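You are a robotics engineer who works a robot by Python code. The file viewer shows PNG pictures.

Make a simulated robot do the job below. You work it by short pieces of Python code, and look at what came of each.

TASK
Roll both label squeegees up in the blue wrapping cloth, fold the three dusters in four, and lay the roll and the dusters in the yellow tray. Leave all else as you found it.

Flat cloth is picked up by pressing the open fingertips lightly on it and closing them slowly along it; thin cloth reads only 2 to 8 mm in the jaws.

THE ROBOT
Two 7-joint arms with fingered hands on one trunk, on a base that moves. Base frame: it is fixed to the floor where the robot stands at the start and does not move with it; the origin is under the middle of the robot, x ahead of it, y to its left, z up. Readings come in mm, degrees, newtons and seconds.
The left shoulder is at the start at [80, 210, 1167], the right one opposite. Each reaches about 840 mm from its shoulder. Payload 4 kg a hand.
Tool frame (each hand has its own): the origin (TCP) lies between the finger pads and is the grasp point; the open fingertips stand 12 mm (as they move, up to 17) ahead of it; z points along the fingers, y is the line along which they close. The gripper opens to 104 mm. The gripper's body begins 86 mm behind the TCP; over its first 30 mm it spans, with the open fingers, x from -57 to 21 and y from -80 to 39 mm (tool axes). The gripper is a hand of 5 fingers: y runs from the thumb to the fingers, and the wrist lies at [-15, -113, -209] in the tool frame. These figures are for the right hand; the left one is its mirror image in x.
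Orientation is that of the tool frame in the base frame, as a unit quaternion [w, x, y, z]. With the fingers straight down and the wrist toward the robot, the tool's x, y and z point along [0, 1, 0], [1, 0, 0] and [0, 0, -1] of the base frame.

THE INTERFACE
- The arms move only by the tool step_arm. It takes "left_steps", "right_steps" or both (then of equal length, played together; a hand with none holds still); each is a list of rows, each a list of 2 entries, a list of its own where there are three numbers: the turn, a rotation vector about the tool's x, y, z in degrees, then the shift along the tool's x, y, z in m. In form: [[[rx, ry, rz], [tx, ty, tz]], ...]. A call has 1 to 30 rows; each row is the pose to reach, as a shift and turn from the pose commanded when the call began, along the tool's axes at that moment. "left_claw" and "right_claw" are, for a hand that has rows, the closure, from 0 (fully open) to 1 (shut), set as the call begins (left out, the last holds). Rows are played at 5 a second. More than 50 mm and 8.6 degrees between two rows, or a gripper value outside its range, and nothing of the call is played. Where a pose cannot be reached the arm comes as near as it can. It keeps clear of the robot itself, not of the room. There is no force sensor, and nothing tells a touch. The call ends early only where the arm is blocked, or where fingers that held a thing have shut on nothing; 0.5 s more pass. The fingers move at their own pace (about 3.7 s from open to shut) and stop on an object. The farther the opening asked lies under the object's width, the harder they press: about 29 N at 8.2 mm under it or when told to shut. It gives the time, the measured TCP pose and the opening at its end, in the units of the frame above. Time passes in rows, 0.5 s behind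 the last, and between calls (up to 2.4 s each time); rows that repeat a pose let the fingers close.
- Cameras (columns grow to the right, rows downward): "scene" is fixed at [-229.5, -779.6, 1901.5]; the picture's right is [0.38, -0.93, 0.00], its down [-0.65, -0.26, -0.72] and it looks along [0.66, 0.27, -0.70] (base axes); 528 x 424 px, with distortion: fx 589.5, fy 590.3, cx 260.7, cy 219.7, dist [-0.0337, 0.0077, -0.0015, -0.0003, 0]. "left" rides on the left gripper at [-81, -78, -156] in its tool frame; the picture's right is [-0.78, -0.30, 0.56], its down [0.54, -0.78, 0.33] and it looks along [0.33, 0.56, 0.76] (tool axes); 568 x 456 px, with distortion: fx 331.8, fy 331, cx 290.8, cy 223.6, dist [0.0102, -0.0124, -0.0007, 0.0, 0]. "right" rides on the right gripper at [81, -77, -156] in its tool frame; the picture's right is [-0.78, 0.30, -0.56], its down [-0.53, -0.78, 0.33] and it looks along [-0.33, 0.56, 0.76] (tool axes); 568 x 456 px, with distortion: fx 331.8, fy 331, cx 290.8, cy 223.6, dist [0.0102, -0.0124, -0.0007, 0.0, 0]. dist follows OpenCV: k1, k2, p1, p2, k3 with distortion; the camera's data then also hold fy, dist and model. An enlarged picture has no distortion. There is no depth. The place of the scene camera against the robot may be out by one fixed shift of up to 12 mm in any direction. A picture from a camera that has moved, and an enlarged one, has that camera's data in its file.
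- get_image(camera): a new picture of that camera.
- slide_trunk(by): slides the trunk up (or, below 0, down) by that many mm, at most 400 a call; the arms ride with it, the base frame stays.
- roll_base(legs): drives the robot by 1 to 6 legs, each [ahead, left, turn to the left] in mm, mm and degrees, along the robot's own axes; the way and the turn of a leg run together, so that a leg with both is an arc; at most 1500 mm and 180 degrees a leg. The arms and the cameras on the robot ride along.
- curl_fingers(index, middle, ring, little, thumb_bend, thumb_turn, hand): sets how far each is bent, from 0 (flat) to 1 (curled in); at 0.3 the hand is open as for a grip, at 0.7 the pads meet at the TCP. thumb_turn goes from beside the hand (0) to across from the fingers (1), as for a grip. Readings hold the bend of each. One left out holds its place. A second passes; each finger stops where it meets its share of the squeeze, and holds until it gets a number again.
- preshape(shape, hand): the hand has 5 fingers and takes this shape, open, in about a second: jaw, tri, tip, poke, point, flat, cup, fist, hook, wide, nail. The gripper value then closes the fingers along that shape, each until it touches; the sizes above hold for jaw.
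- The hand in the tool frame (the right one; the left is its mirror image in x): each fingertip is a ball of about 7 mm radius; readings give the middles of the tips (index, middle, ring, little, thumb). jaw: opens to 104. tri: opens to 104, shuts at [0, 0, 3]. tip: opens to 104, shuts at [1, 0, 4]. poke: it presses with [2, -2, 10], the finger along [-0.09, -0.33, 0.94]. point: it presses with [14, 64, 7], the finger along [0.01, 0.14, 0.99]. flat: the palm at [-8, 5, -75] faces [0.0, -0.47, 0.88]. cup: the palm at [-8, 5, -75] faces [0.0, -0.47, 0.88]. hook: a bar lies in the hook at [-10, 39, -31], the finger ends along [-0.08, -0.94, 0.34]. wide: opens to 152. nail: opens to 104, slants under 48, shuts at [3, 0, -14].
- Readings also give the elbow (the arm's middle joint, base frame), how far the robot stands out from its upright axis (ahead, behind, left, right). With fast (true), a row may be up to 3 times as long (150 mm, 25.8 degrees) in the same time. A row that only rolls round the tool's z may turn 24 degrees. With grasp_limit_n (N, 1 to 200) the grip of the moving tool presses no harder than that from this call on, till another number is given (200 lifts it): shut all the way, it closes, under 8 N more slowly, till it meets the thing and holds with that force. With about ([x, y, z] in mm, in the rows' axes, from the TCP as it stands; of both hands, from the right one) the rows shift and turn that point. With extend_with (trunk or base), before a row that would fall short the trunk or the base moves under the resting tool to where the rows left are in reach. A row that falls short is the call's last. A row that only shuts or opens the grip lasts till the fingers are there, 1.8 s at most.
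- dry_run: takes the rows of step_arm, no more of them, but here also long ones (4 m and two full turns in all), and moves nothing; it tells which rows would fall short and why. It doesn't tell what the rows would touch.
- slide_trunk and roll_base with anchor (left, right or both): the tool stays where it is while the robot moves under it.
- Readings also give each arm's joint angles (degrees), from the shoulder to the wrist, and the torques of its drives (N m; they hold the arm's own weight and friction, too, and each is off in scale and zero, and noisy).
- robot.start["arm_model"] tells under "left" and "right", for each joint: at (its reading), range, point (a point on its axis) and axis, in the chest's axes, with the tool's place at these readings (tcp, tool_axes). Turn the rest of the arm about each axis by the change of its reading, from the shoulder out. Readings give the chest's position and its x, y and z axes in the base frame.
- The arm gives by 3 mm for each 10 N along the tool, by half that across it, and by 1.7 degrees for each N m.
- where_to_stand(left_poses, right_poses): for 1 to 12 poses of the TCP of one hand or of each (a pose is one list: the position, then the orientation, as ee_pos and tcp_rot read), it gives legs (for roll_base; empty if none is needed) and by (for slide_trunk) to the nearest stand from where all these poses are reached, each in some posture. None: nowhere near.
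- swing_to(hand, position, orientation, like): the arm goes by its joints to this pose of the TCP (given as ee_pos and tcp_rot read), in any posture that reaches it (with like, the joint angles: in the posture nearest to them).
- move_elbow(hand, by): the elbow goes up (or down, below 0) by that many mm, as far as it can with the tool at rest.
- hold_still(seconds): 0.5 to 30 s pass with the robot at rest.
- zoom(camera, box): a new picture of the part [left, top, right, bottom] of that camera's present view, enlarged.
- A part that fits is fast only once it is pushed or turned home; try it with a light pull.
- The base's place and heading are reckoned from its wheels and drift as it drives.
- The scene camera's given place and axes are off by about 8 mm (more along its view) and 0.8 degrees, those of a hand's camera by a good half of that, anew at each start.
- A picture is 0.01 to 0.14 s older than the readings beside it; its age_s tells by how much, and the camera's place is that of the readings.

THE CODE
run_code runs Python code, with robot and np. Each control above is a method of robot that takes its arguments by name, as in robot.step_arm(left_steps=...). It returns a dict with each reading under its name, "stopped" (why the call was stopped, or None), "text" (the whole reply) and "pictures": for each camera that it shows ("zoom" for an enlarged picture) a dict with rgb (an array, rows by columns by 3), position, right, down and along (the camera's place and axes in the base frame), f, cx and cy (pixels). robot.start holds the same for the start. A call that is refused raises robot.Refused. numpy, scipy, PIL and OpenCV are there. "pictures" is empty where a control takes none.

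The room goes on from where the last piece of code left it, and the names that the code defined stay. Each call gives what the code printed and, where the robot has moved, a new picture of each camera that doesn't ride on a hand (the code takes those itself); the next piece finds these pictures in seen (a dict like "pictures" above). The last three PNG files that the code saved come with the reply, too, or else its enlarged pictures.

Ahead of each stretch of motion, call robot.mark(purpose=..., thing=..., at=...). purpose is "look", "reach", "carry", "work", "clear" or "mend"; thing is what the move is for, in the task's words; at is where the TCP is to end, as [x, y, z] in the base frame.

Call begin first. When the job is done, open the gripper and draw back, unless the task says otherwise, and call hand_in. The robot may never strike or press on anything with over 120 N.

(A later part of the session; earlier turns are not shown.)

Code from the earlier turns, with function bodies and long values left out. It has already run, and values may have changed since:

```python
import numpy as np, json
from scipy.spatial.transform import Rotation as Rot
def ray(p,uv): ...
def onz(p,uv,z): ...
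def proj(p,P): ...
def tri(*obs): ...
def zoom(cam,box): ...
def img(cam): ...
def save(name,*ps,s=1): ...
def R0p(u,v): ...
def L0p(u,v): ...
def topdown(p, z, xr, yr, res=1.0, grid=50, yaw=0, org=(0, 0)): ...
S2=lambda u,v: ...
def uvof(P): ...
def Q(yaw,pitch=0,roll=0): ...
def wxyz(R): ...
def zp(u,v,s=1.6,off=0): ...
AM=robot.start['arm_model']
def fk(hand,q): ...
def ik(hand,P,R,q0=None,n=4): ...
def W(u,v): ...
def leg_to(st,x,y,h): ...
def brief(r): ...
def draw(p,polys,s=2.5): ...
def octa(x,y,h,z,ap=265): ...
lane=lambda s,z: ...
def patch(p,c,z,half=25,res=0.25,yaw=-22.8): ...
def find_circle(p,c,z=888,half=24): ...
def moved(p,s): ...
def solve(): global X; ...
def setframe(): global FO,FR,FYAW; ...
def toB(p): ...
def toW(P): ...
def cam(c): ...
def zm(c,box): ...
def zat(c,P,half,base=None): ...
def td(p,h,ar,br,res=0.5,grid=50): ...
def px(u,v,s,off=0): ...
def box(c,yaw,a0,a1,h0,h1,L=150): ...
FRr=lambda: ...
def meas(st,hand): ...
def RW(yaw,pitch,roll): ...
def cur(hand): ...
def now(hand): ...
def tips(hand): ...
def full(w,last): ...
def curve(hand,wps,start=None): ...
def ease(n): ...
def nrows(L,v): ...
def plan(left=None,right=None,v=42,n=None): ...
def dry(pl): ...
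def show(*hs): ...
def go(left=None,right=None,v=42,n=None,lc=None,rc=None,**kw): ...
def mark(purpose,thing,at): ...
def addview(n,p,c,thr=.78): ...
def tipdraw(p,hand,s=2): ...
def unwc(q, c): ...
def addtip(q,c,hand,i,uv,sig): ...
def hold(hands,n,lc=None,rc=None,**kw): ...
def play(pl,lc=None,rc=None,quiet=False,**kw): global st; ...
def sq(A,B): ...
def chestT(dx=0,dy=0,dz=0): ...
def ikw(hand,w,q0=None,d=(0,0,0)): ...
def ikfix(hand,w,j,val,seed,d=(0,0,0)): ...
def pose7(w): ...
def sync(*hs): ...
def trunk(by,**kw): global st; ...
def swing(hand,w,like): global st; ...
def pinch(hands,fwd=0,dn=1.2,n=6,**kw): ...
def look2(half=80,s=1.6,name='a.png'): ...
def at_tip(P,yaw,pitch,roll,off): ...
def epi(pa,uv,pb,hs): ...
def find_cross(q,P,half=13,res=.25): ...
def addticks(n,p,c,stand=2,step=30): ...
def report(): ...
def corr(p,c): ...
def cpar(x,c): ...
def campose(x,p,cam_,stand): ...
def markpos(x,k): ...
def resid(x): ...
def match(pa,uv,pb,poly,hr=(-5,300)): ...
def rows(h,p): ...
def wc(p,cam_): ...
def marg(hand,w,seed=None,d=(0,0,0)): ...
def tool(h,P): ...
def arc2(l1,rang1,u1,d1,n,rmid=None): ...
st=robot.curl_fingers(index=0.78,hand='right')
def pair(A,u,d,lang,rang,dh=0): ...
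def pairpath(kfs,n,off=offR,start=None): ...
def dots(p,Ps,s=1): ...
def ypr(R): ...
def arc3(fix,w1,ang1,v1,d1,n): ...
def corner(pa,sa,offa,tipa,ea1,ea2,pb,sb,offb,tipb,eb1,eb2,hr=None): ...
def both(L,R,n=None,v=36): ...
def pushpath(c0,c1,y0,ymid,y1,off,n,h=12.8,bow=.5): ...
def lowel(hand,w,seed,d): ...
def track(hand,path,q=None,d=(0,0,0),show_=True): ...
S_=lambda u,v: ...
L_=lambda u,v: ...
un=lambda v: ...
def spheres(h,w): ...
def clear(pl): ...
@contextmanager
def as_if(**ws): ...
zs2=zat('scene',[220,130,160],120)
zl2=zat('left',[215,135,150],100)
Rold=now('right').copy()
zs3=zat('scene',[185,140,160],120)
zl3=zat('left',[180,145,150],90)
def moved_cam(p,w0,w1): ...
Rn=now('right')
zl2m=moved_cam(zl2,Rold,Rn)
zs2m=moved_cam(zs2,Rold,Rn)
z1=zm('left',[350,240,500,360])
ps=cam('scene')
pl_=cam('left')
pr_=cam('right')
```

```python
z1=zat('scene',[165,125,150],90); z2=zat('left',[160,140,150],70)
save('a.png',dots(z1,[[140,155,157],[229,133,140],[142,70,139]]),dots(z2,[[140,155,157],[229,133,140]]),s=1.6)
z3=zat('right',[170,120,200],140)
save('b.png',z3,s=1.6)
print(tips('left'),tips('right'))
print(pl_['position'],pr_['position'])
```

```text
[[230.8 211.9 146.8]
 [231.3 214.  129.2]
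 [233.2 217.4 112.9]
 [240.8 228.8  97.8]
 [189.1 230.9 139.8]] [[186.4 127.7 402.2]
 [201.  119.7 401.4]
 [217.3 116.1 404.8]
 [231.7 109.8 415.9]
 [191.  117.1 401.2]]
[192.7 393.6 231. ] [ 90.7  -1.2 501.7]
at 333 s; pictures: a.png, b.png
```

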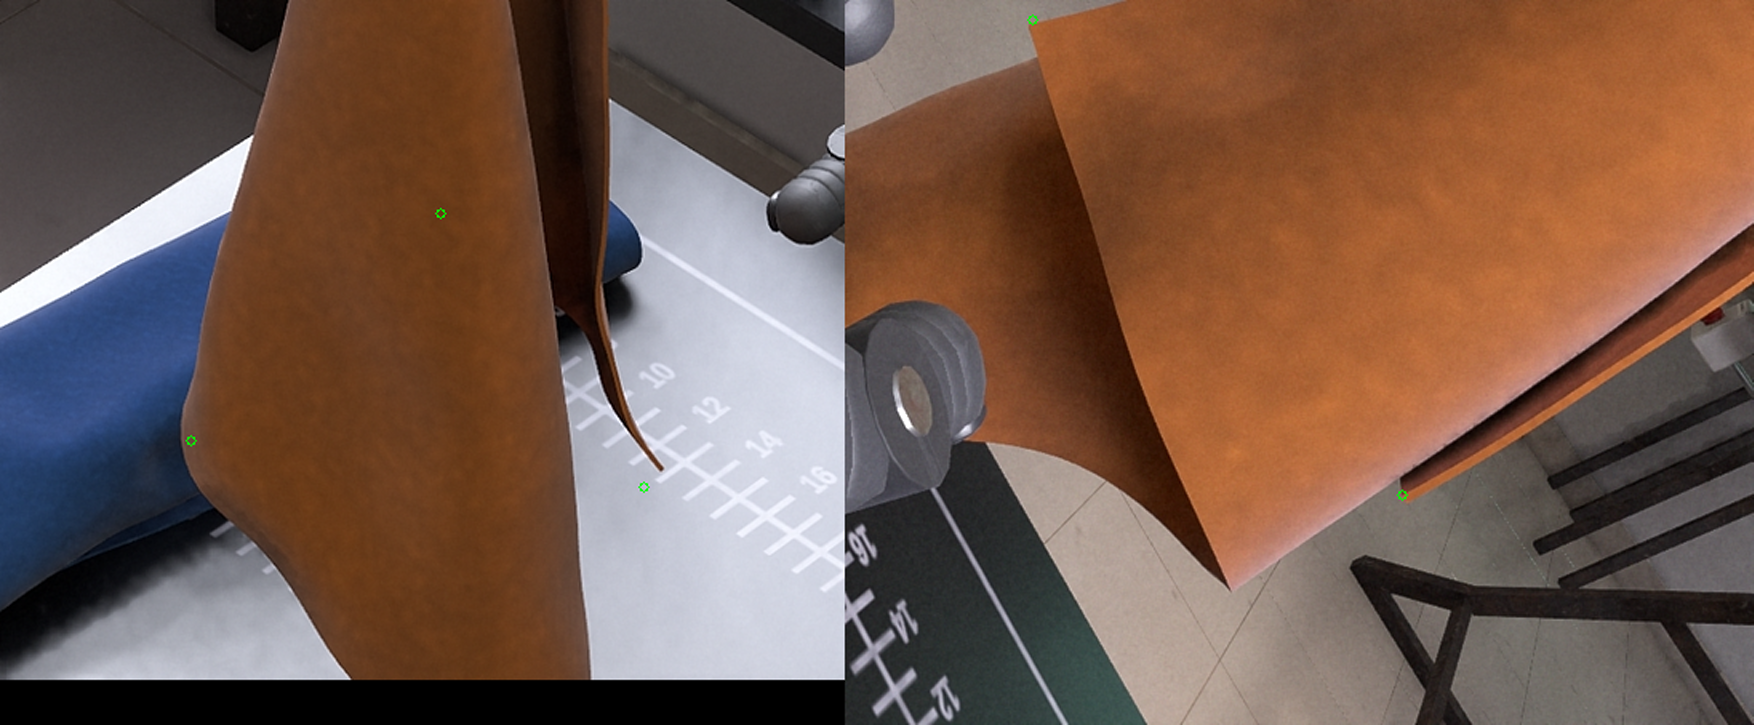

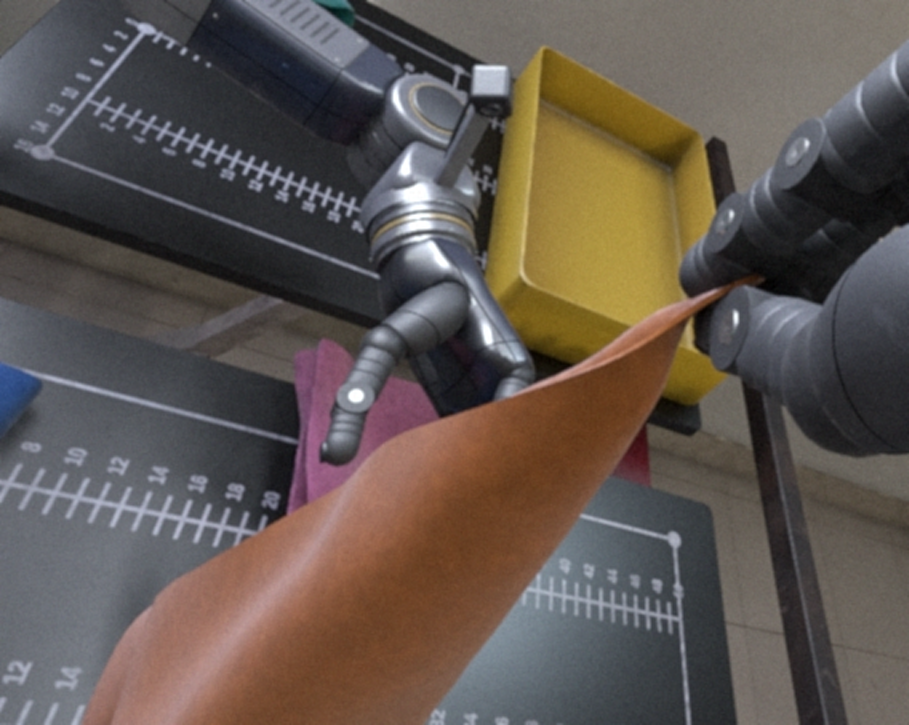

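```python
print(tri((z1,px(556,311,1.6)),(z2,px(1230,588,1.6,844.8))))
print(tri((z1,px(662,469,1.6)),(z2,px(1029,26,1.6,844.8))))
for nm,q in dict(w2=(1403,500),w2b=(1600,395),w2c=(1750,285),lobe=(1400,478),lobeb=(1600,345),lobebot=(1230,588)).items():
    o,d=ray(z2,px(*q,1.6,844.8))
    print(nm,[np.round(o+d*(b-o[1])/d[1]) for b in (175,165,155,145,135)])
for y in (-20,-10,0,10,20):
    print(y,marg('left',np.array([140,150,145,y,0,-88.])))
print(st['left_joint angles'],st['right_joint angles'])
print([k for k in st.keys()])
```

```text
(array([151.1, 175.8, 129.7]), [9.8, 9.8])
(array([228. , 139.7, 140.9]), [0.5, 0.5])
w2 [array([144., 175., 163.]), array([142., 165., 160.]), array([139., 155., 157.]), array([137., 145., 154.]), array([135., 135., 150.])]
w2b [array([145., 175., 192.]), array([143., 165., 190.]), array([141., 155., 188.]), array([139., 145., 186.]), array([136., 135., 184.])]
w2c [array([149., 175., 213.]), array([147., 165., 213.]), array([145., 155., 212.]), array([143., 145., 211.]), array([141., 135., 210.])]
lobe [array([146., 175., 164.]), array([144., 165., 161.]), array([142., 155., 158.]), array([140., 145., 155.]), array([138., 135., 152.])]
lobeb [array([150., 175., 195.]), array([148., 165., 193.]), array([146., 155., 192.]), array([144., 145., 190.]), array([142., 135., 188.])]
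lobebot [array([143., 175., 135.]), array([141., 165., 131.]), array([139., 155., 127.]), array([136., 145., 122.]), array([134., 135., 118.])]
-20 (64, array([ 22.,  17., -50.,  80., 100., -50.,   2.]), array([-168.,  509.,  111.]))
-10 (59, array([ 29.,   9., -56.,  88.,  91., -40.,   5.]), array([-210.,  495.,  103.]))
0 (53, array([ 34.,  -1., -58.,  94.,  81., -32.,   7.]), array([-252.,  466.,  102.]))
10 (50, array([ 38., -11., -61.,  97.,  73., -24.,   6.]), array([-293.,  429.,  109.]))
20 (48, array([ 24., -13., -55.,  99.,  54.,  -7.,  24.]), array([-307.,  441.,  111.]))
[23.6, 31.6, -46.5, 63.8, 110.3, -61.3, -4.5] [51.8, 79.6, -45.8, 85.0, 119.4, -84.2, -37.8]
['stopped', 'text', 'time_s', 'left_ee_pos', 'left_tcp_rot', 'left_opening', 'left_shape', 'left_bend', 'left_fingertips', 'left_joint angles', 'left_joint torques', 'left_elbow', 'right_ee_pos', 'right_tcp_rot', 'right_opening', 'right_shape', 'right_bend', 'right_fingertips', 'right_joint angles', 'right_joint torques', 'right_elbow', "left joints allow a turn about the tool's z of", "right joints allow a turn about the tool's z of", 'trunk travel left (down, up)', 'robot x, y, heading', 'stands out', 'chest position', 'chest axes', 'pictures']
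at 333 s; pictures: none, as the robot has not moved
```

```python
W=[[160,222,139,-8,0,-87],[120,192,137,8,0,-88],[114,160,136,12,0,-88],[130,149,136,12,0,-88]]
pl=plan(left=W,v=26)
print(len(pl['left']));r=dry(pl);print('short' in r['text'],clear(pl))
mark('reach','orange duster',W[-1]);play(pl)
print(tips('left'))
```

```text
11
every row is in reach
left fingertips at the last pose, as now bent (base frame): [[714.0, -405.0, 1025.0], [715.0, -405.0, 1008.0], [719.0, -406.0, 992.0], [731.0, -410.0, 977.0], [723.0, -359.0, 1019.0]]
False [255. 255. 256. 257. 258. 259. 258. 255. 251. 246. 244.]
t=336.2 left now [129.9 149.1 136.4   8.5   3.2 -87.7] err [-0.1  0.1  0.4] open 30.6
[[152.7 149.4 143.1]
 [152.2 150.9 125.4]
 [152.6 153.5 109.2]
 [152.  167.5  93.5]
 [107.6 141.9 136.1]]
at 336 s; pictures: scene
```

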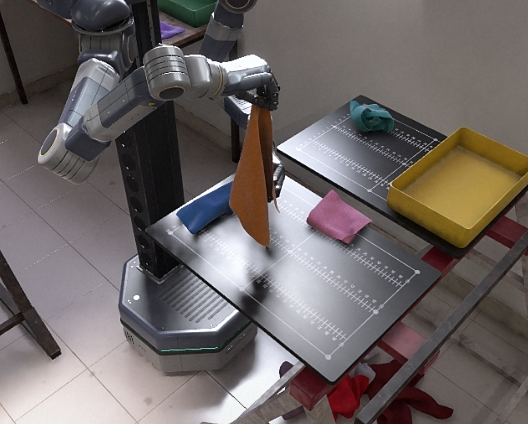

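```python
pl_=cam('left');z1=zat('scene',[165,135,150],110); z2=zat('left',[145,150,160],60)
save('a.png',z1,z2,s=1.6);save('b.png',pl_,cam('right'),s=1.6)
```

```text
at 337 s; pictures: a.png, b.png
```

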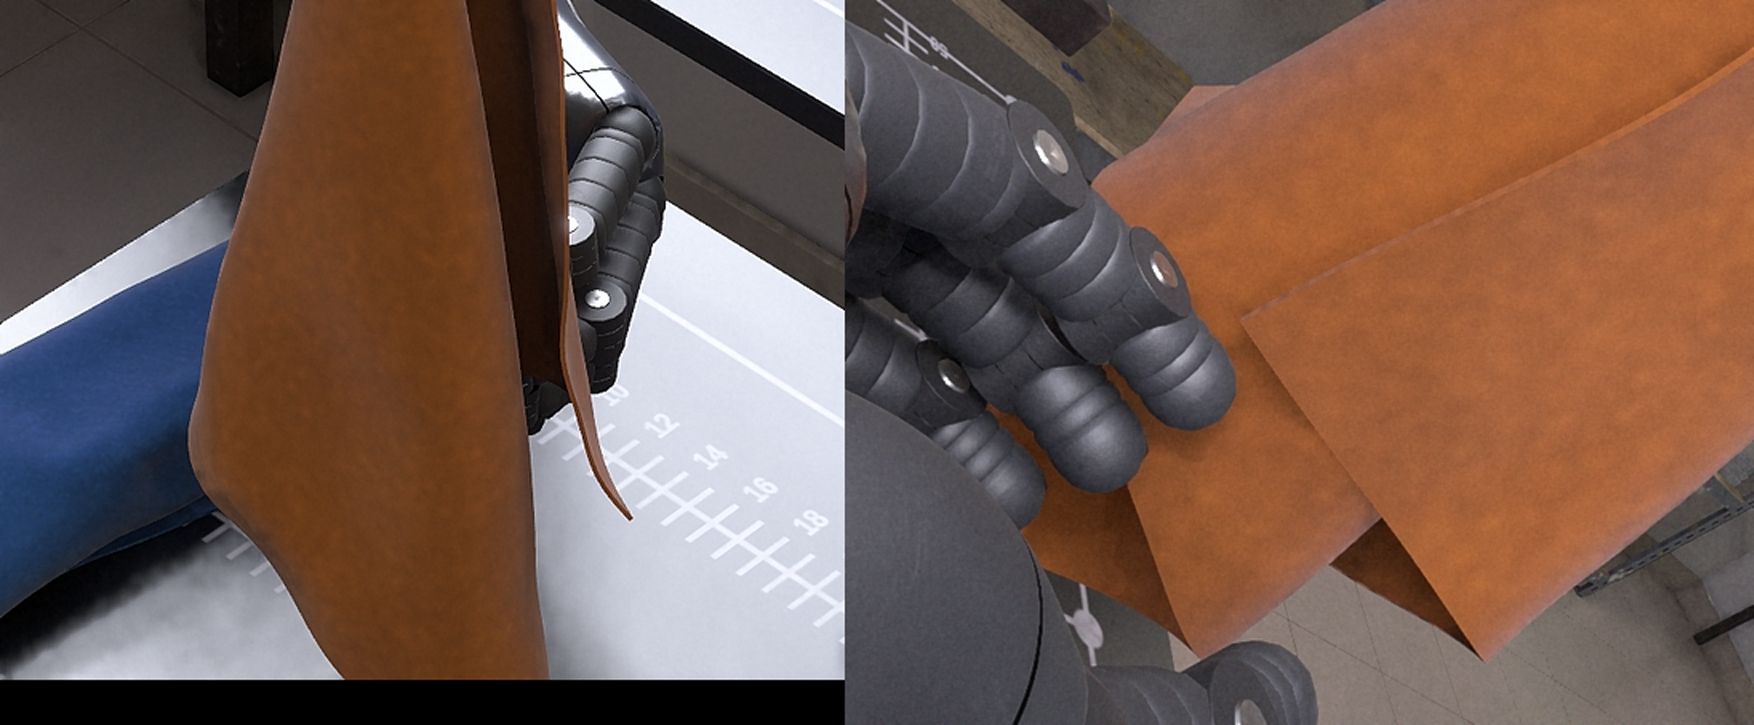

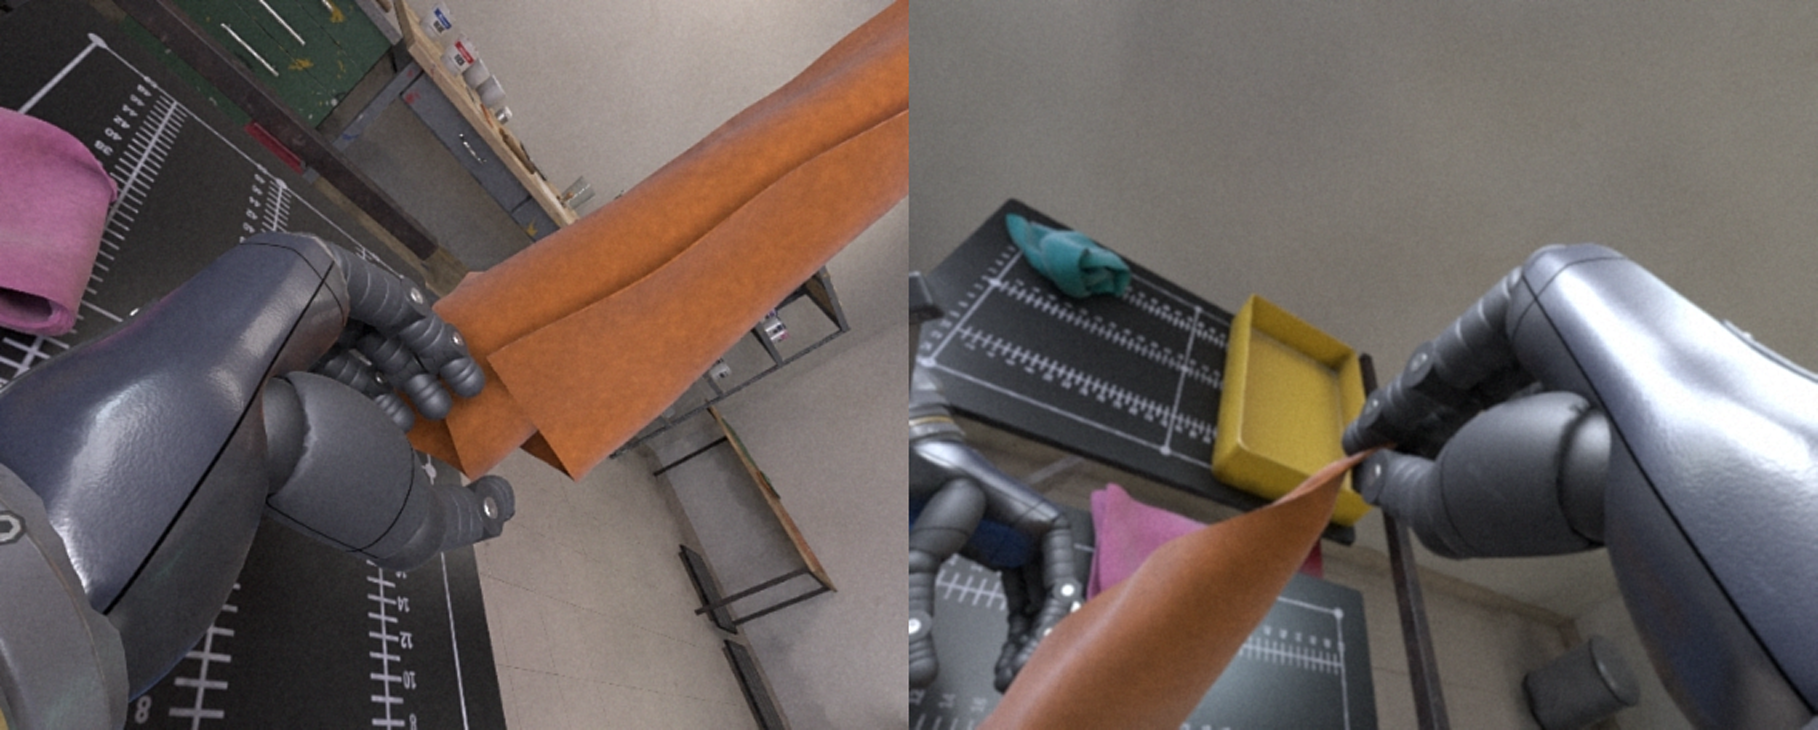

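```python
print(z2['position'])
G=cur('right')[:3]
for nm,q in dict(tip=(1241,319),e1=(1400,243),e2=(1600,140),low=(1380,515),fold=(1484,660)).items():
    o,d=ray(z2,px(*q,1.6,844.8))
    print(nm,[(np.round(o+d*(b-o[1])/d[1]).tolist(),round(np.linalg.norm(o+d*(b-o[1])/d[1]-G))) for b in ((165,160,155,150,145,140,135) if nm!='fold' else (130,120,110,100,90,80))])
z3=zat('right',[145,150,160],80);save('a.png',dots(z3,[[150,150,157],tips('left')[0],tips('left')[4]]),s=1.6)
```

```text
[ 19.7 282.1 222. ]
tip [([143.0, 165.0, 161.0], 253), ([148.0, 160.0, 158.0], 254), ([154.0, 155.0, 156.0], 255), ([159.0, 150.0, 153.0], 256), ([164.0, 145.0, 150.0], 257), ([169.0, 140.0, 148.0], 259), ([175.0, 135.0, 145.0], 261)]
e1 [([138.0, 165.0, 184.0], 232), ([143.0, 160.0, 182.0], 231), ([148.0, 155.0, 180.0], 231), ([153.0, 150.0, 179.0], 231), ([158.0, 145.0, 177.0], 231), ([163.0, 140.0, 175.0], 232), ([169.0, 135.0, 174.0], 233)]
e2 [([134.0, 165.0, 209.0], 209), ([139.0, 160.0, 208.0], 207), ([143.0, 155.0, 208.0], 206), ([148.0, 150.0, 207.0], 204), ([153.0, 145.0, 207.0], 203), ([158.0, 140.0, 206.0], 202), ([163.0, 135.0, 206.0], 202)]
low [([106.0, 165.0, 171.0], 253), ([110.0, 160.0, 168.0], 253), ([114.0, 155.0, 166.0], 253), ([117.0, 150.0, 164.0], 254), ([121.0, 145.0, 162.0], 254), ([125.0, 140.0, 160.0], 255), ([129.0, 135.0, 157.0], 256)]
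fold [([106.0, 130.0, 162.0], 257), ([111.0, 120.0, 158.0], 259), ([117.0, 110.0, 154.0], 261), ([123.0, 100.0, 151.0], 264), ([128.0, 90.0, 147.0], 267), ([134.0, 80.0, 143.0], 271)]
at 337 s; pictures: a.png
```

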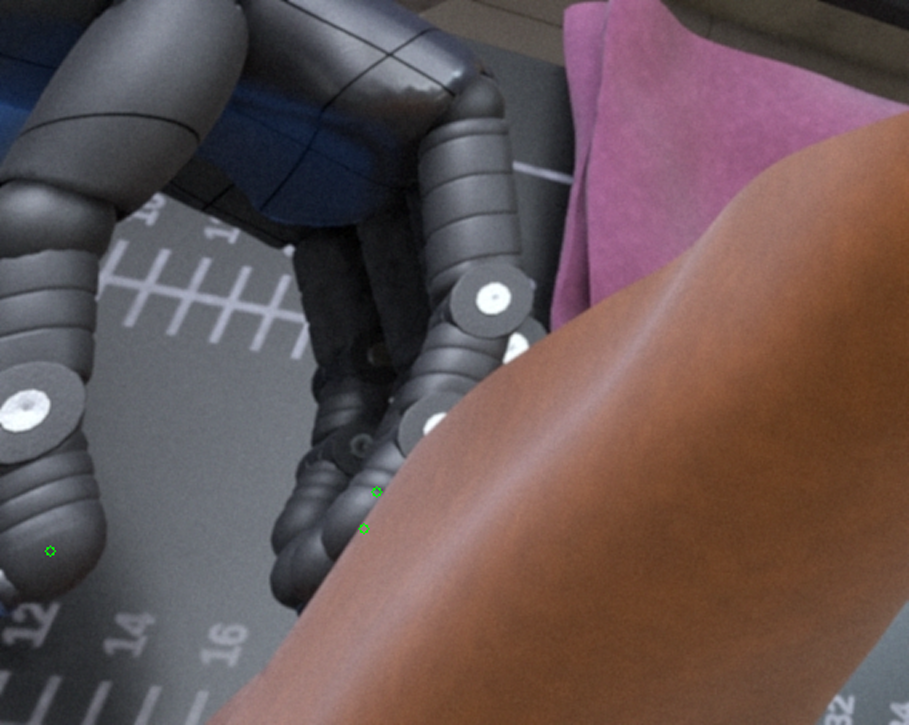

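```python
o1=np.array([192.7,393.6,231.])
def cross(P1,q):
    d1=np.array(P1,float)-o1;d1/=np.linalg.norm(d1);o,d=ray(z2,px(*q,1.6,844.8))
    A=np.c_[d1,-d];t=np.linalg.lstsq(A,o-o1,rcond=None)[0];return np.round(o1+d1*t[0],1),np.round(o+d*t[1],1)
print('lobe',cross([139,155,127],(1195,657)))
print('tip2',cross([139.5,155,157],(1241,319)))
print('tip1',cross([228,139.7,140.9],(1196,85)))
print('tip1 now',tri((z1,px(632,519,1.6)),(z2,px(1196,85,1.6,844.8))))
print('fold2 now',tri((z1,px(190,440,1.6)),(z2,px(1484,660,1.6,844.8))))
```

```text
lobe (array([132.1, 124.3, 113.6]), array([132.7, 123. , 116.2]))
tip2 (array([142. , 166.2, 160.5]), array([142.1, 165.9, 161.2]))
tip1 (array([227.8, 140.8, 141.3]), array([228.8, 137.8, 150.3]))
tip1 now (array([244. , 127.9, 145.3]), [0.5, 0.5])
fold2 now (array([138.6,  73.7, 139.7]), [1.0, 1.0])
at 337 s; pictures: none, as the robot has not moved
```

```python
w=[170,142,134,12,0,-88]
mark('reach','orange duster',w);go(left=[w],v=14)
print(tips('left'))
```

```text
t=338.4 left now [169.8 142.8 134.2  10.3   1.4 -87.8] err [-0.2  0.8  0.2] open 30.6
[[192.7 143.2 140.9]
 [192.1 144.6 123.2]
 [192.5 147.2 107. ]
 [191.9 161.1  91.2]
 [147.5 135.7 133.9]]
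at 338 s; pictures: scene
```

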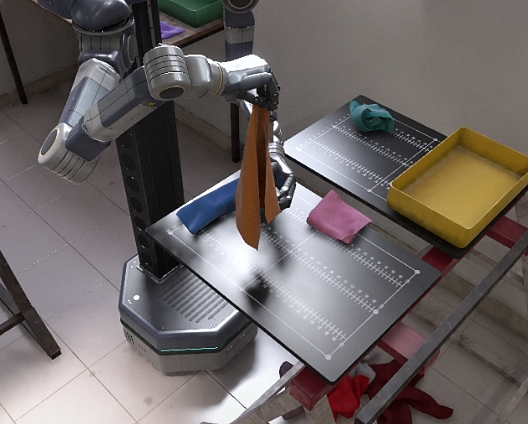

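```python
pl_=cam('left');z1=zat('scene',[195,135,150],110); z2=zat('left',[180,145,160],60);z3=zat('right',[180,145,160],80)
save('a.png',z1,z2,s=1.6);save('b.png',pl_,z3,s=1.6)
```

```text
at 340 s; pictures: a.png, b.png
```

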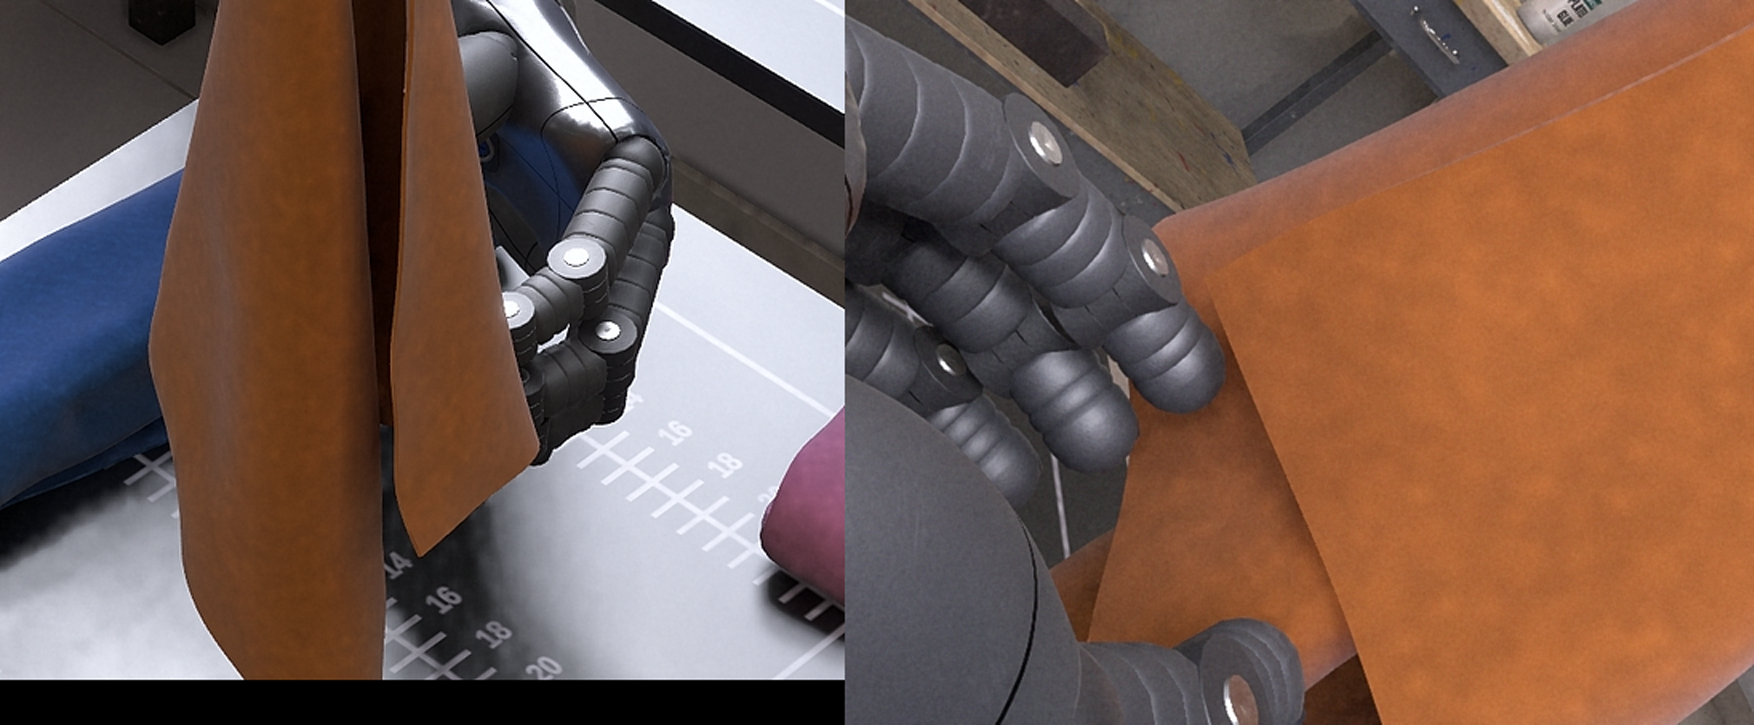

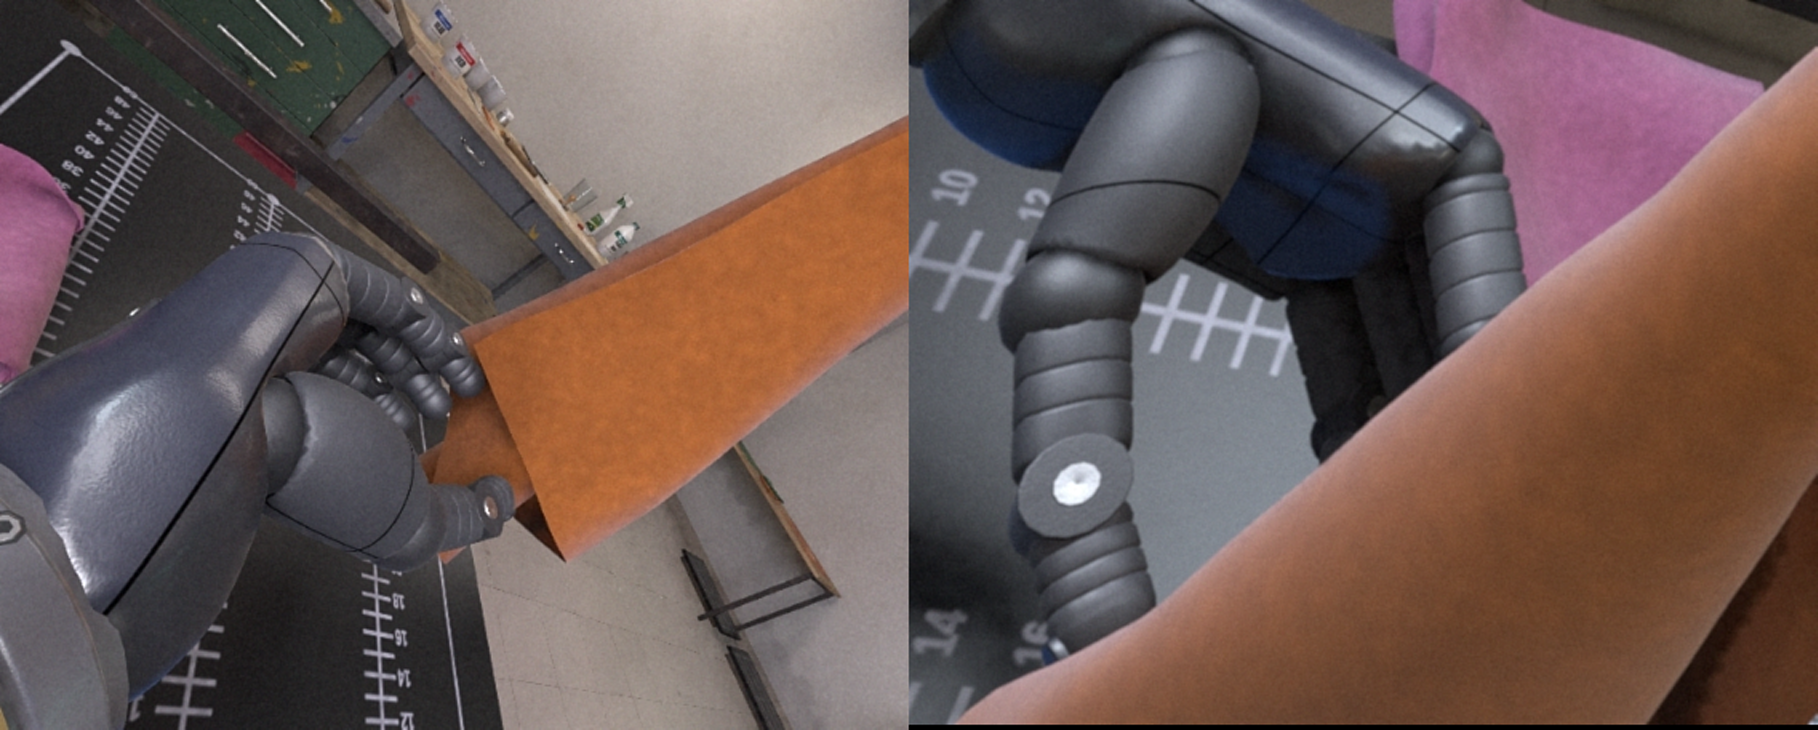

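```python
for P in ([190,120,405],[230,40,405],[190,-20,380],[260,60,380]):
  for pit in (28,10,-10,-28):
    out=[]
    q=np.array(st['right_joint angles'])
    for y in (50,20,-10,-40,-60,-80,-100):
        m,q,e=marg('right',np.array(P+[y,pit,0.]),q);out.append((y,m))
    print(P,pit,out,e)
for P in ([150,140,150],[190,60,150],[150,0,150],[220,80,130]):
    out=[];q=np.array(st['left_joint angles'])
    for y in (20,40,55,70,85,100):
        m,q,e=marg('left',np.array(P+[y,0,-85.]),q);out.append((y,m,e.tolist()))
    print(P,out)
```

```text
[190, 120, 405] 28 [(50, 39), (20, 24), (-10, 14), (-40, -19), (-60, -68), (-80, -87), (-100, -108)] [ 30.  90. 582.]
[190, 120, 405] 10 [(50, 29), (20, 25), (-10, 13), (-40, 1), (-60, -40), (-80, -75), (-100, -94)] [ 31.  88. 582.]
[190, 120, 405] -10 [(50, 18), (20, 16), (-10, 10), (-40, 3), (-60, -7), (-80, -33), (-100, -52)] [ 15. -74. 569.]
[190, 120, 405] -28 [(50, 9), (20, 8), (-10, 7), (-40, 4), (-60, 3), (-80, 1), (-100, 0)] [  -0. -106.  563.]
[230, 40, 405] 28 [(50, 33), (20, 34), (-10, 25), (-40, 4), (-60, -23), (-80, -61), (-100, -70)] [ 35.  56. 582.]
[230, 40, 405] 10 [(50, 27), (20, 27), (-10, 20), (-40, 7), (-60, 0), (-80, -41), (-100, -66)] [ 35.  52. 582.]
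[230, 40, 405] -10 [(50, 18), (20, 18), (-10, 13), (-40, 7), (-60, 3), (-80, -9), (-100, -34)] [  2. -95. 570.]
[230, 40, 405] -28 [(50, 9), (20, 9), (-10, 8), (-40, 6), (-60, 4), (-80, 3), (-100, 1)] [ -16. -129.  560.]
[190, -20, 380] 28 [(50, 25), (20, 30), (-10, 20), (-40, 8), (-60, -10), (-80, -55), (-100, -72)] [ 35.  29. 582.]
[190, -20, 380] 10 [(50, 25), (20, 31), (-10, 24), (-40, 10), (-60, 2), (-80, -25), (-100, -57)] [  -7. -105.  572.]
[190, -20, 380] -10 [(50, 20), (20, 21), (-10, 17), (-40, 10), (-60, 5), (-80, 1), (-100, -15)] [ -41. -146.  568.]
[190, -20, 380] -28 [(50, 11), (20, 12), (-10, 11), (-40, 9), (-60, 7), (-80, 5), (-100, 4)] [ -66. -180.  547.]
[260, 60, 380] 28 [(50, 41), (20, 37), (-10, 26), (-40, 7), (-60, 0), (-80, -24), (-100, -47)] [ 34.  65. 582.]
[260, 60, 380] 10 [(50, 32), (20, 28), (-10, 16), (-40, 9), (-60, 3), (-80, -11), (-100, -27)] [ 34.  61. 582.]
[260, 60, 380] -10 [(50, 21), (20, 21), (-10, 16), (-40, 10), (-60, 6), (-80, 2), (-100, -8)] [ 23. -51. 573.]
[260, 60, 380] -28 [(50, 12), (20, 12), (-10, 11), (-40, 9), (-60, 7), (-80, 5), (-100, 4)] [   9. -108.  548.]
[150, 140, 150] [(20, 47, [-310.0, 397.0, 118.0]), (40, 26, [-359.0, 313.0, 173.0]), (55, 24, [-355.0, 302.0, 178.0]), (70, 21, [-331.0, 277.0, 186.0]), (85, 22, [-273.0, 265.0, 177.0]), (100, 11, [-218.0, 222.0, 219.0])]
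[190, 60, 150] [(20, 29, [-274.0, 312.0, 143.0]), (40, 24, [-304.0, 274.0, 178.0]), (55, 20, [-292.0, 258.0, 188.0]), (70, 18, [-245.0, 248.0, 190.0]), (85, 5, [-178.0, 210.0, 245.0]), (100, -38, [-151.0, 204.0, 267.0])]
[150, 0, 150] [(20, 30, [-295.0, 298.0, 157.0]), (40, 22, [-308.0, 272.0, 180.0]), (55, 20, [-277.0, 258.0, 184.0]), (70, 10, [-229.0, 221.0, 221.0]), (85, -24, [-172.0, 200.0, 264.0]), (100, -71, [-170.0, 201.0, 263.0])]
[220, 80, 130] [(20, 46, [-138.0, 478.0, 114.0]), (40, 55, [-135.0, 437.0, 116.0]), (55, 47, [-134.0, 384.0, 126.0]), (70, 32, [-135.0, 321.0, 152.0]), (85, 9, [-140.0, 234.0, 226.0]), (100, -40, [-132.0, 211.0, 267.0])]
at 340 s; pictures: none, as the robot has not moved
```

```python
print(AM['right']['range'])
for P in ([190,120,405],[150,160,405],[100,160,420],[190,200,400]):
  for pit in (28,0,-28):
    out=[]
    q=np.array(st['right_joint angles'])
    for y in (95,110,125,140,155,170,185):
        m,q,e=marg('right',np.array(P+[y,pit,0.]),q);out.append((y,m))
    print(P,pit,out,e)
for P in ([200,180,150],[160,220,150],[110,220,160],[200,260,150]):
  for ro in (-88,-72):
    out=[];q=np.array(st['left_joint angles'])
    for y in (-10,-25,-40,-50,-60,-70,-80):
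        m,q,e=marg('left',np.array(P+[y,0,ro*1.]),q);out.append((y,m))
    print(P,ro,out,e)
```

```text
[[-107.0, 107.0], [-66.0, 124.0], [-147.0, 147.0], [2.0, 147.0], [-164.0, 164.0], [-115.0, 115.0], [-172.0, 172.0]]
[190, 120, 405] 28 [(95, 22), (110, 12), (125, 0), (140, -48), (155, -94), (170, -134), (185, -160)] [ 23. -42. 577.]
[190, 120, 405] 0 [(95, 18), (110, 12), (125, 5), (140, 0), (155, -28), (170, -53), (185, -73)] [ 21. -55. 574.]
[190, 120, 405] -28 [(95, 7), (110, 6), (125, 5), (140, 4), (155, 2), (170, 1), (185, 0)] [ 13. -92. 557.]
[150, 160, 405] 28 [(95, 25), (110, 20), (125, 8), (140, -12), (155, -60), (170, -103), (185, -138)] [ 40. -54. 546.]
[150, 160, 405] 0 [(95, 21), (110, 16), (125, 10), (140, 3), (155, -6), (170, -33), (185, -57)] [ 24. -50. 572.]
[150, 160, 405] -28 [(95, 8), (110, 7), (125, 6), (140, 5), (155, 3), (170, 2), (185, 1)] [ 23. -82. 553.]
[100, 160, 420] 28 [(95, 25), (110, 21), (125, 11), (140, 0), (155, -38), (170, -83), (185, -121)] [ 45. -76. 517.]
[100, 160, 420] 0 [(95, 19), (110, 16), (125, 11), (140, 4), (155, 0), (170, -25), (185, -52)] [ 16. -74. 568.]
[100, 160, 420] -28 [(95, 6), (110, 5), (125, 4), (140, 3), (155, 2), (170, 1), (185, 0)] [ 10. -94. 560.]
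[190, 200, 400] 28 [(95, 31), (110, 21), (125, 7), (140, -22), (155, -70), (170, -115), (185, -151)] [ 55. -24. 537.]
[190, 200, 400] 0 [(95, 21), (110, 16), (125, 10), (140, 1), (155, -15), (170, -40), (185, -62)] [ 37.   5. 575.]
[190, 200, 400] -28 [(95, 8), (110, 7), (125, 6), (140, 5), (155, 4), (170, 2), (185, 1)] [ 43. -33. 553.]
[200, 180, 150] -88 [(-10, 50), (-25, 27), (-40, 25), (-50, 20), (-60, -14), (-70, -42), (-80, -69)] [ 43. 433. 278.]
[200, 180, 150] -72 [(-10, 61), (-25, 48), (-40, 24), (-50, 23), (-60, 12), (-70, -21), (-80, -47)] [ 53. 429. 304.]
[160, 220, 150] -88 [(-10, 53), (-25, 32), (-40, 22), (-50, 23), (-60, 19), (-70, -8), (-80, -34)] [ 45. 449. 280.]
[160, 220, 150] -72 [(-10, 51), (-25, 55), (-40, 30), (-50, 27), (-60, 26), (-70, 16), (-80, -11)] [ 52. 441. 297.]
[110, 220, 160] -88 [(-10, 26), (-25, 42), (-40, 26), (-50, 25), (-60, 27), (-70, 16), (-80, 2)] [ 35. 472. 258.]
[110, 220, 160] -72 [(-10, 34), (-25, 52), (-40, 43), (-50, 28), (-60, 24), (-70, 25), (-80, 15)] [ 40. 517. 280.]
[200, 260, 150] -88 [(-10, 53), (-25, 31), (-40, 26), (-50, 21), (-60, -10), (-70, -36), (-80, -63)] [ 49. 478. 289.]
[200, 260, 150] -72 [(-10, 60), (-25, 54), (-40, 37), (-50, 24), (-60, 17), (-70, -14), (-80, -39)] [ 55. 465. 305.]
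at 340 s; pictures: none, as the robot has not moved
```

```python
L=plan(left=[[168,185,136,8,0,-88],[195,235,145,-20,0,-85],[218,250,156,-50,0,-80],[215,243,160,-60,0,-78]],n=18)['left']
Rr=plan(right=[[135,168,412,120,24,0]],n=12)['right']
pl={'left':L,'right':np.vstack([[cur('right')]*6,Rr])}
r=dry(pl);print('short' in r['text'],clear(pl))
if 'short' not in r['text']:
    mark('reach','orange duster',L[-1]);play(pl)
```

```text
every row is in reach
left fingertips at the last pose, as now bent (base frame): [[755.0, -495.0, 1048.0], [755.0, -498.0, 1032.0], [756.0, -504.0, 1017.0], [756.0, -521.0, 1004.0], [801.0, -490.0, 1043.0]]
right fingertips at the last pose, as now bent (base frame): [[743.0, -389.0, 1291.0], [740.0, -405.0, 1291.0], [742.0, -422.0, 1294.0], [742.0, -438.0, 1306.0], [736.0, -397.0, 1291.0]]
False [238. 245. 249. 251. 253. 253. 253. 253. 251. 250. 248. 247. 246. 245.
 243. 240. 238. 237.]
t=344.6 left now [215.7 246.1 159.9 -57.3  -0.6 -78.2] err [ 0.7  3.1 -0.1] open 30.6
t=344.6 right now [135.2 167.9 412.1 120.2  23.8   0.4] err [ 0.2 -0.1  0.1] open 0.0
at 345 s; pictures: scene
```

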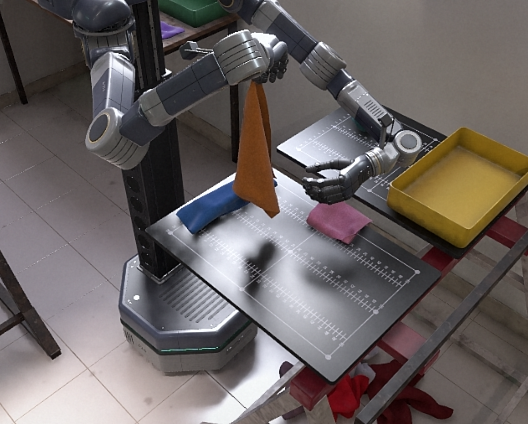

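```python
pl_=cam('left');z1=zat('scene',[150,195,160],110); z2=zat('left',[150,205,160],70)
save('a.png',z1,z2,s=1.6);save('b.png',pl_,cam('right'),s=1.6)
```

```text
at 348 s; pictures: a.png, b.png
```

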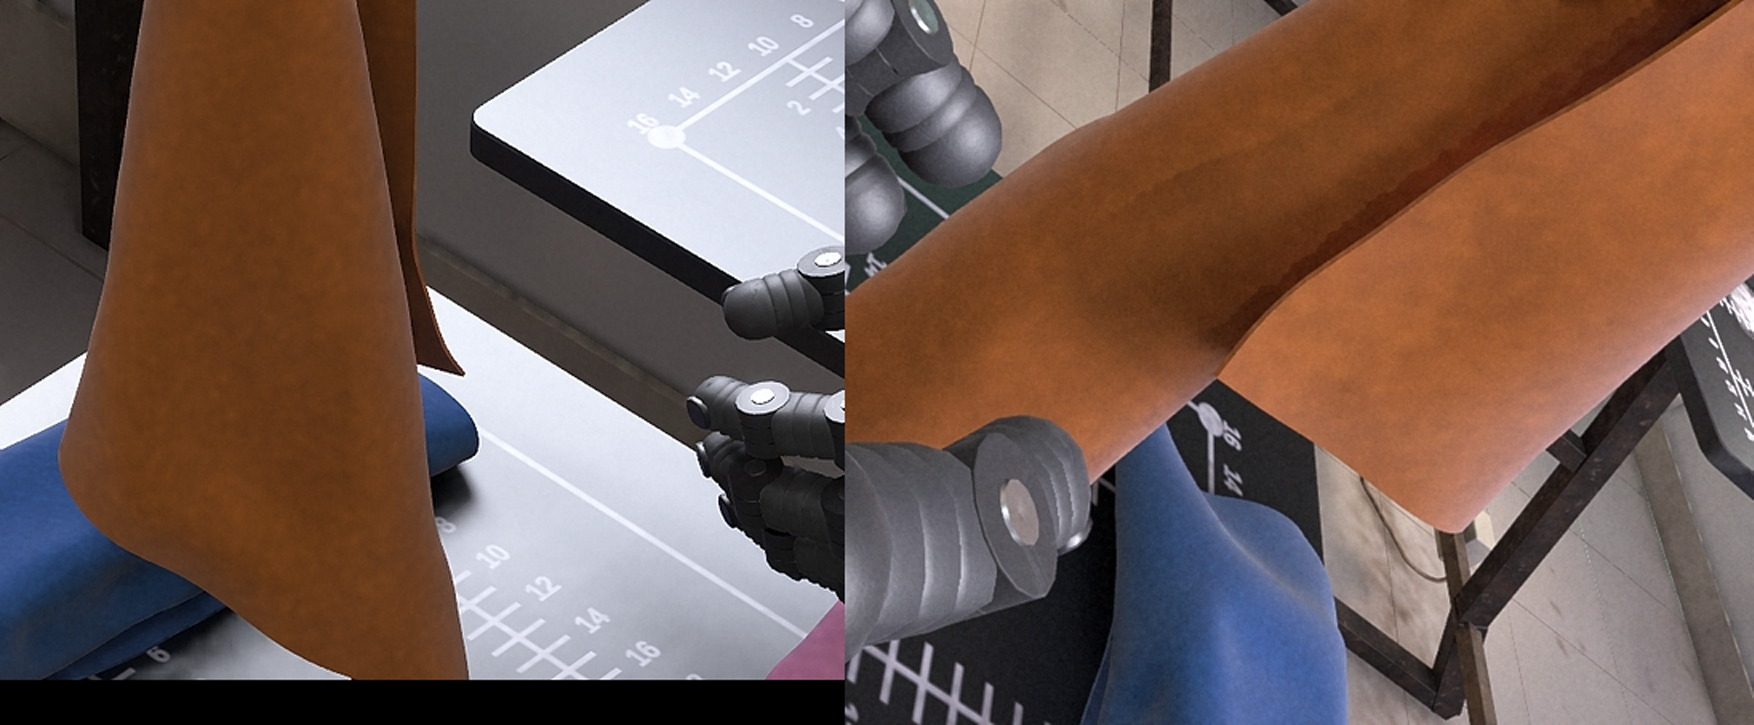

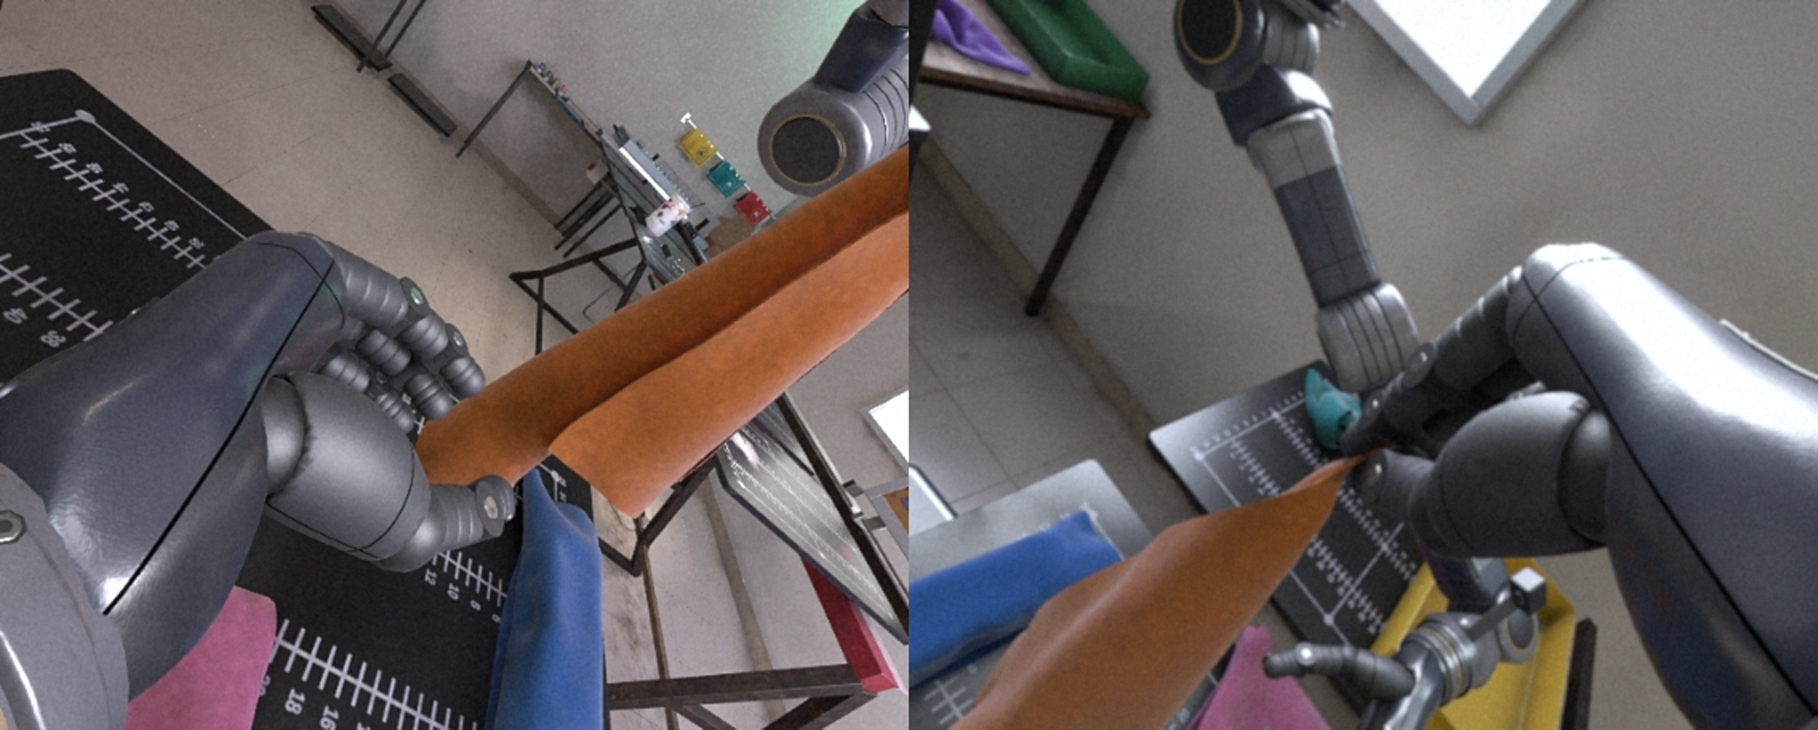

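```python
T,e=tri((z1,px(464,374,1.6)),(z2,px(1217,377,1.6,844.8)));print(T,e)
poly=[px(*q,1.6) for q in [(464,374),(440,325),(422,280),(416,240),(415,100),(415,0)]]
for q in [(1260,322),(1305,280),(1400,213),(1480,157)]:
    print(match(z2,px(*q,1.6,844.8),z1,poly,(120,280)))
poly=[px(*q,1.6) for q in [(464,374),(418,362)]]
for q in [(1250,400),(1280,420)]:
    print(match(z2,px(*q,1.6,844.8),z1,poly,(120,180)))
for q in [(1300,432),(1380,490),(1450,532)]:
    o,d=ray(z2,px(*q,1.6,844.8));print([np.round(o+d*(h-o[2])/d[2]) for h in (150,145,140,135,130)])
# body silhouette seen from the scene camera
for q in [(415,360),(425,450),(405,270)]:
    o,d=ray(z1,px(*q,1.6));print('body',[np.round(o+d*(h-o[2])/d[2]) for h in (200,180,160,140,120)])
for q in [(1100,470),(1215,378)]:
    o,d=ray(z2,px(*q,1.6,844.8));print('bodyL',[np.round(o+d*(a-o[0])/d[0]) for a in (170,160,150,140,130)])
print(now('left'),tips('left'))
```

```text
[156.  204.  148.1] [0.1, 0.1]
(array([156.9, 199.3, 158.2]), np.float64(0.7))
(array([155.9, 195.3, 167. ]), np.float64(0.7))
(array([153.3, 190.7, 184.2]), np.float64(0.5))
(array([151.9, 188.3, 198.8]), np.float64(0.5))
(array([147.2, 201.7, 147. ]), np.float64(0.2))
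(array([140.3, 201.3, 147.2]), np.float64(5.2))
[array([139., 205., 150.]), array([133., 197., 145.]), array([126., 189., 140.]), array([120., 182., 135.]), array([114., 174., 130.])]
[array([119., 204., 150.]), array([112., 196., 145.]), array([105., 188., 140.]), array([ 98., 181., 135.]), array([ 91., 173., 130.])]
[array([101., 200., 150.]), array([ 93., 193., 145.]), array([ 86., 185., 140.]), array([ 78., 177., 135.]), array([ 70., 169., 130.])]
body [array([185., 153., 200.]), array([169., 171., 180.]), array([152., 189., 160.]), array([136., 206., 140.]), array([120., 224., 120.])]
body [array([211., 130., 200.]), array([195., 147., 180.]), array([179., 164., 160.]), array([163., 181., 140.]), array([148., 199., 120.])]
body [array([159., 177., 200.]), array([142., 195., 180.]), array([125., 214., 160.]), array([108., 232., 140.]), array([ 91., 250., 120.])]
bodyL [array([170., 227., 137.]), array([160., 213., 126.]), array([150., 199., 115.]), array([140., 186., 104.]), array([130., 172.,  93.])]
bodyL [array([170., 223., 161.]), array([160., 209., 151.]), array([150., 196., 142.]), array([140., 182., 133.]), array([130., 168., 124.])]
[215.7 246.1 159.9 -57.3  -0.6 -78.2] [[223.2 224.3 165.7]
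 [226.7 226.9 148.5]
 [231.5 228.9 132.9]
 [246.5 235.7 119.7]
 [201.3 264.6 159.2]]
at 348 s; pictures: none, as the robot has not moved
```

```python
w=at_tip([142,199.5,158.5],-63,0,-80,[0,0,3]);print(w)
pl=plan(left=[[180,220,160,-62,0,-79],w],v=20)
r=dry(pl);print('short' in r['text'])
mark('reach','orange duster',w);play(pl,lc=.75)
print(tips('left'))
pl_=cam('left');z1=zat('scene',[150,195,160],60); z2=zat('left',[150,200,158],45)
save('a.png',z1,z2,s=1.6)
```

```text
[144.6 200.8 159.  -63.    0.  -80. ]
every row is in reach
left fingertips at the last pose, as now bent (base frame): [[741.0, -414.0, 1048.0], [741.0, -417.0, 1031.0], [742.0, -422.0, 1016.0], [742.0, -438.0, 1002.0], [787.0, -410.0, 1042.0]]
False
t=349.3 left now [144.9 201.4 159.6 -61.4   0.4 -80. ] err [0.3 0.6 0.6] open 27.2
[[149.9 181.5 165.3]
 [152.6 182.8 147.9]
 [158.2 186.5 132.6]
 [172.6 191.5 119.8]
 [132.6 218.2 158.6]]
at 350 s; pictures: scene, a.png
```

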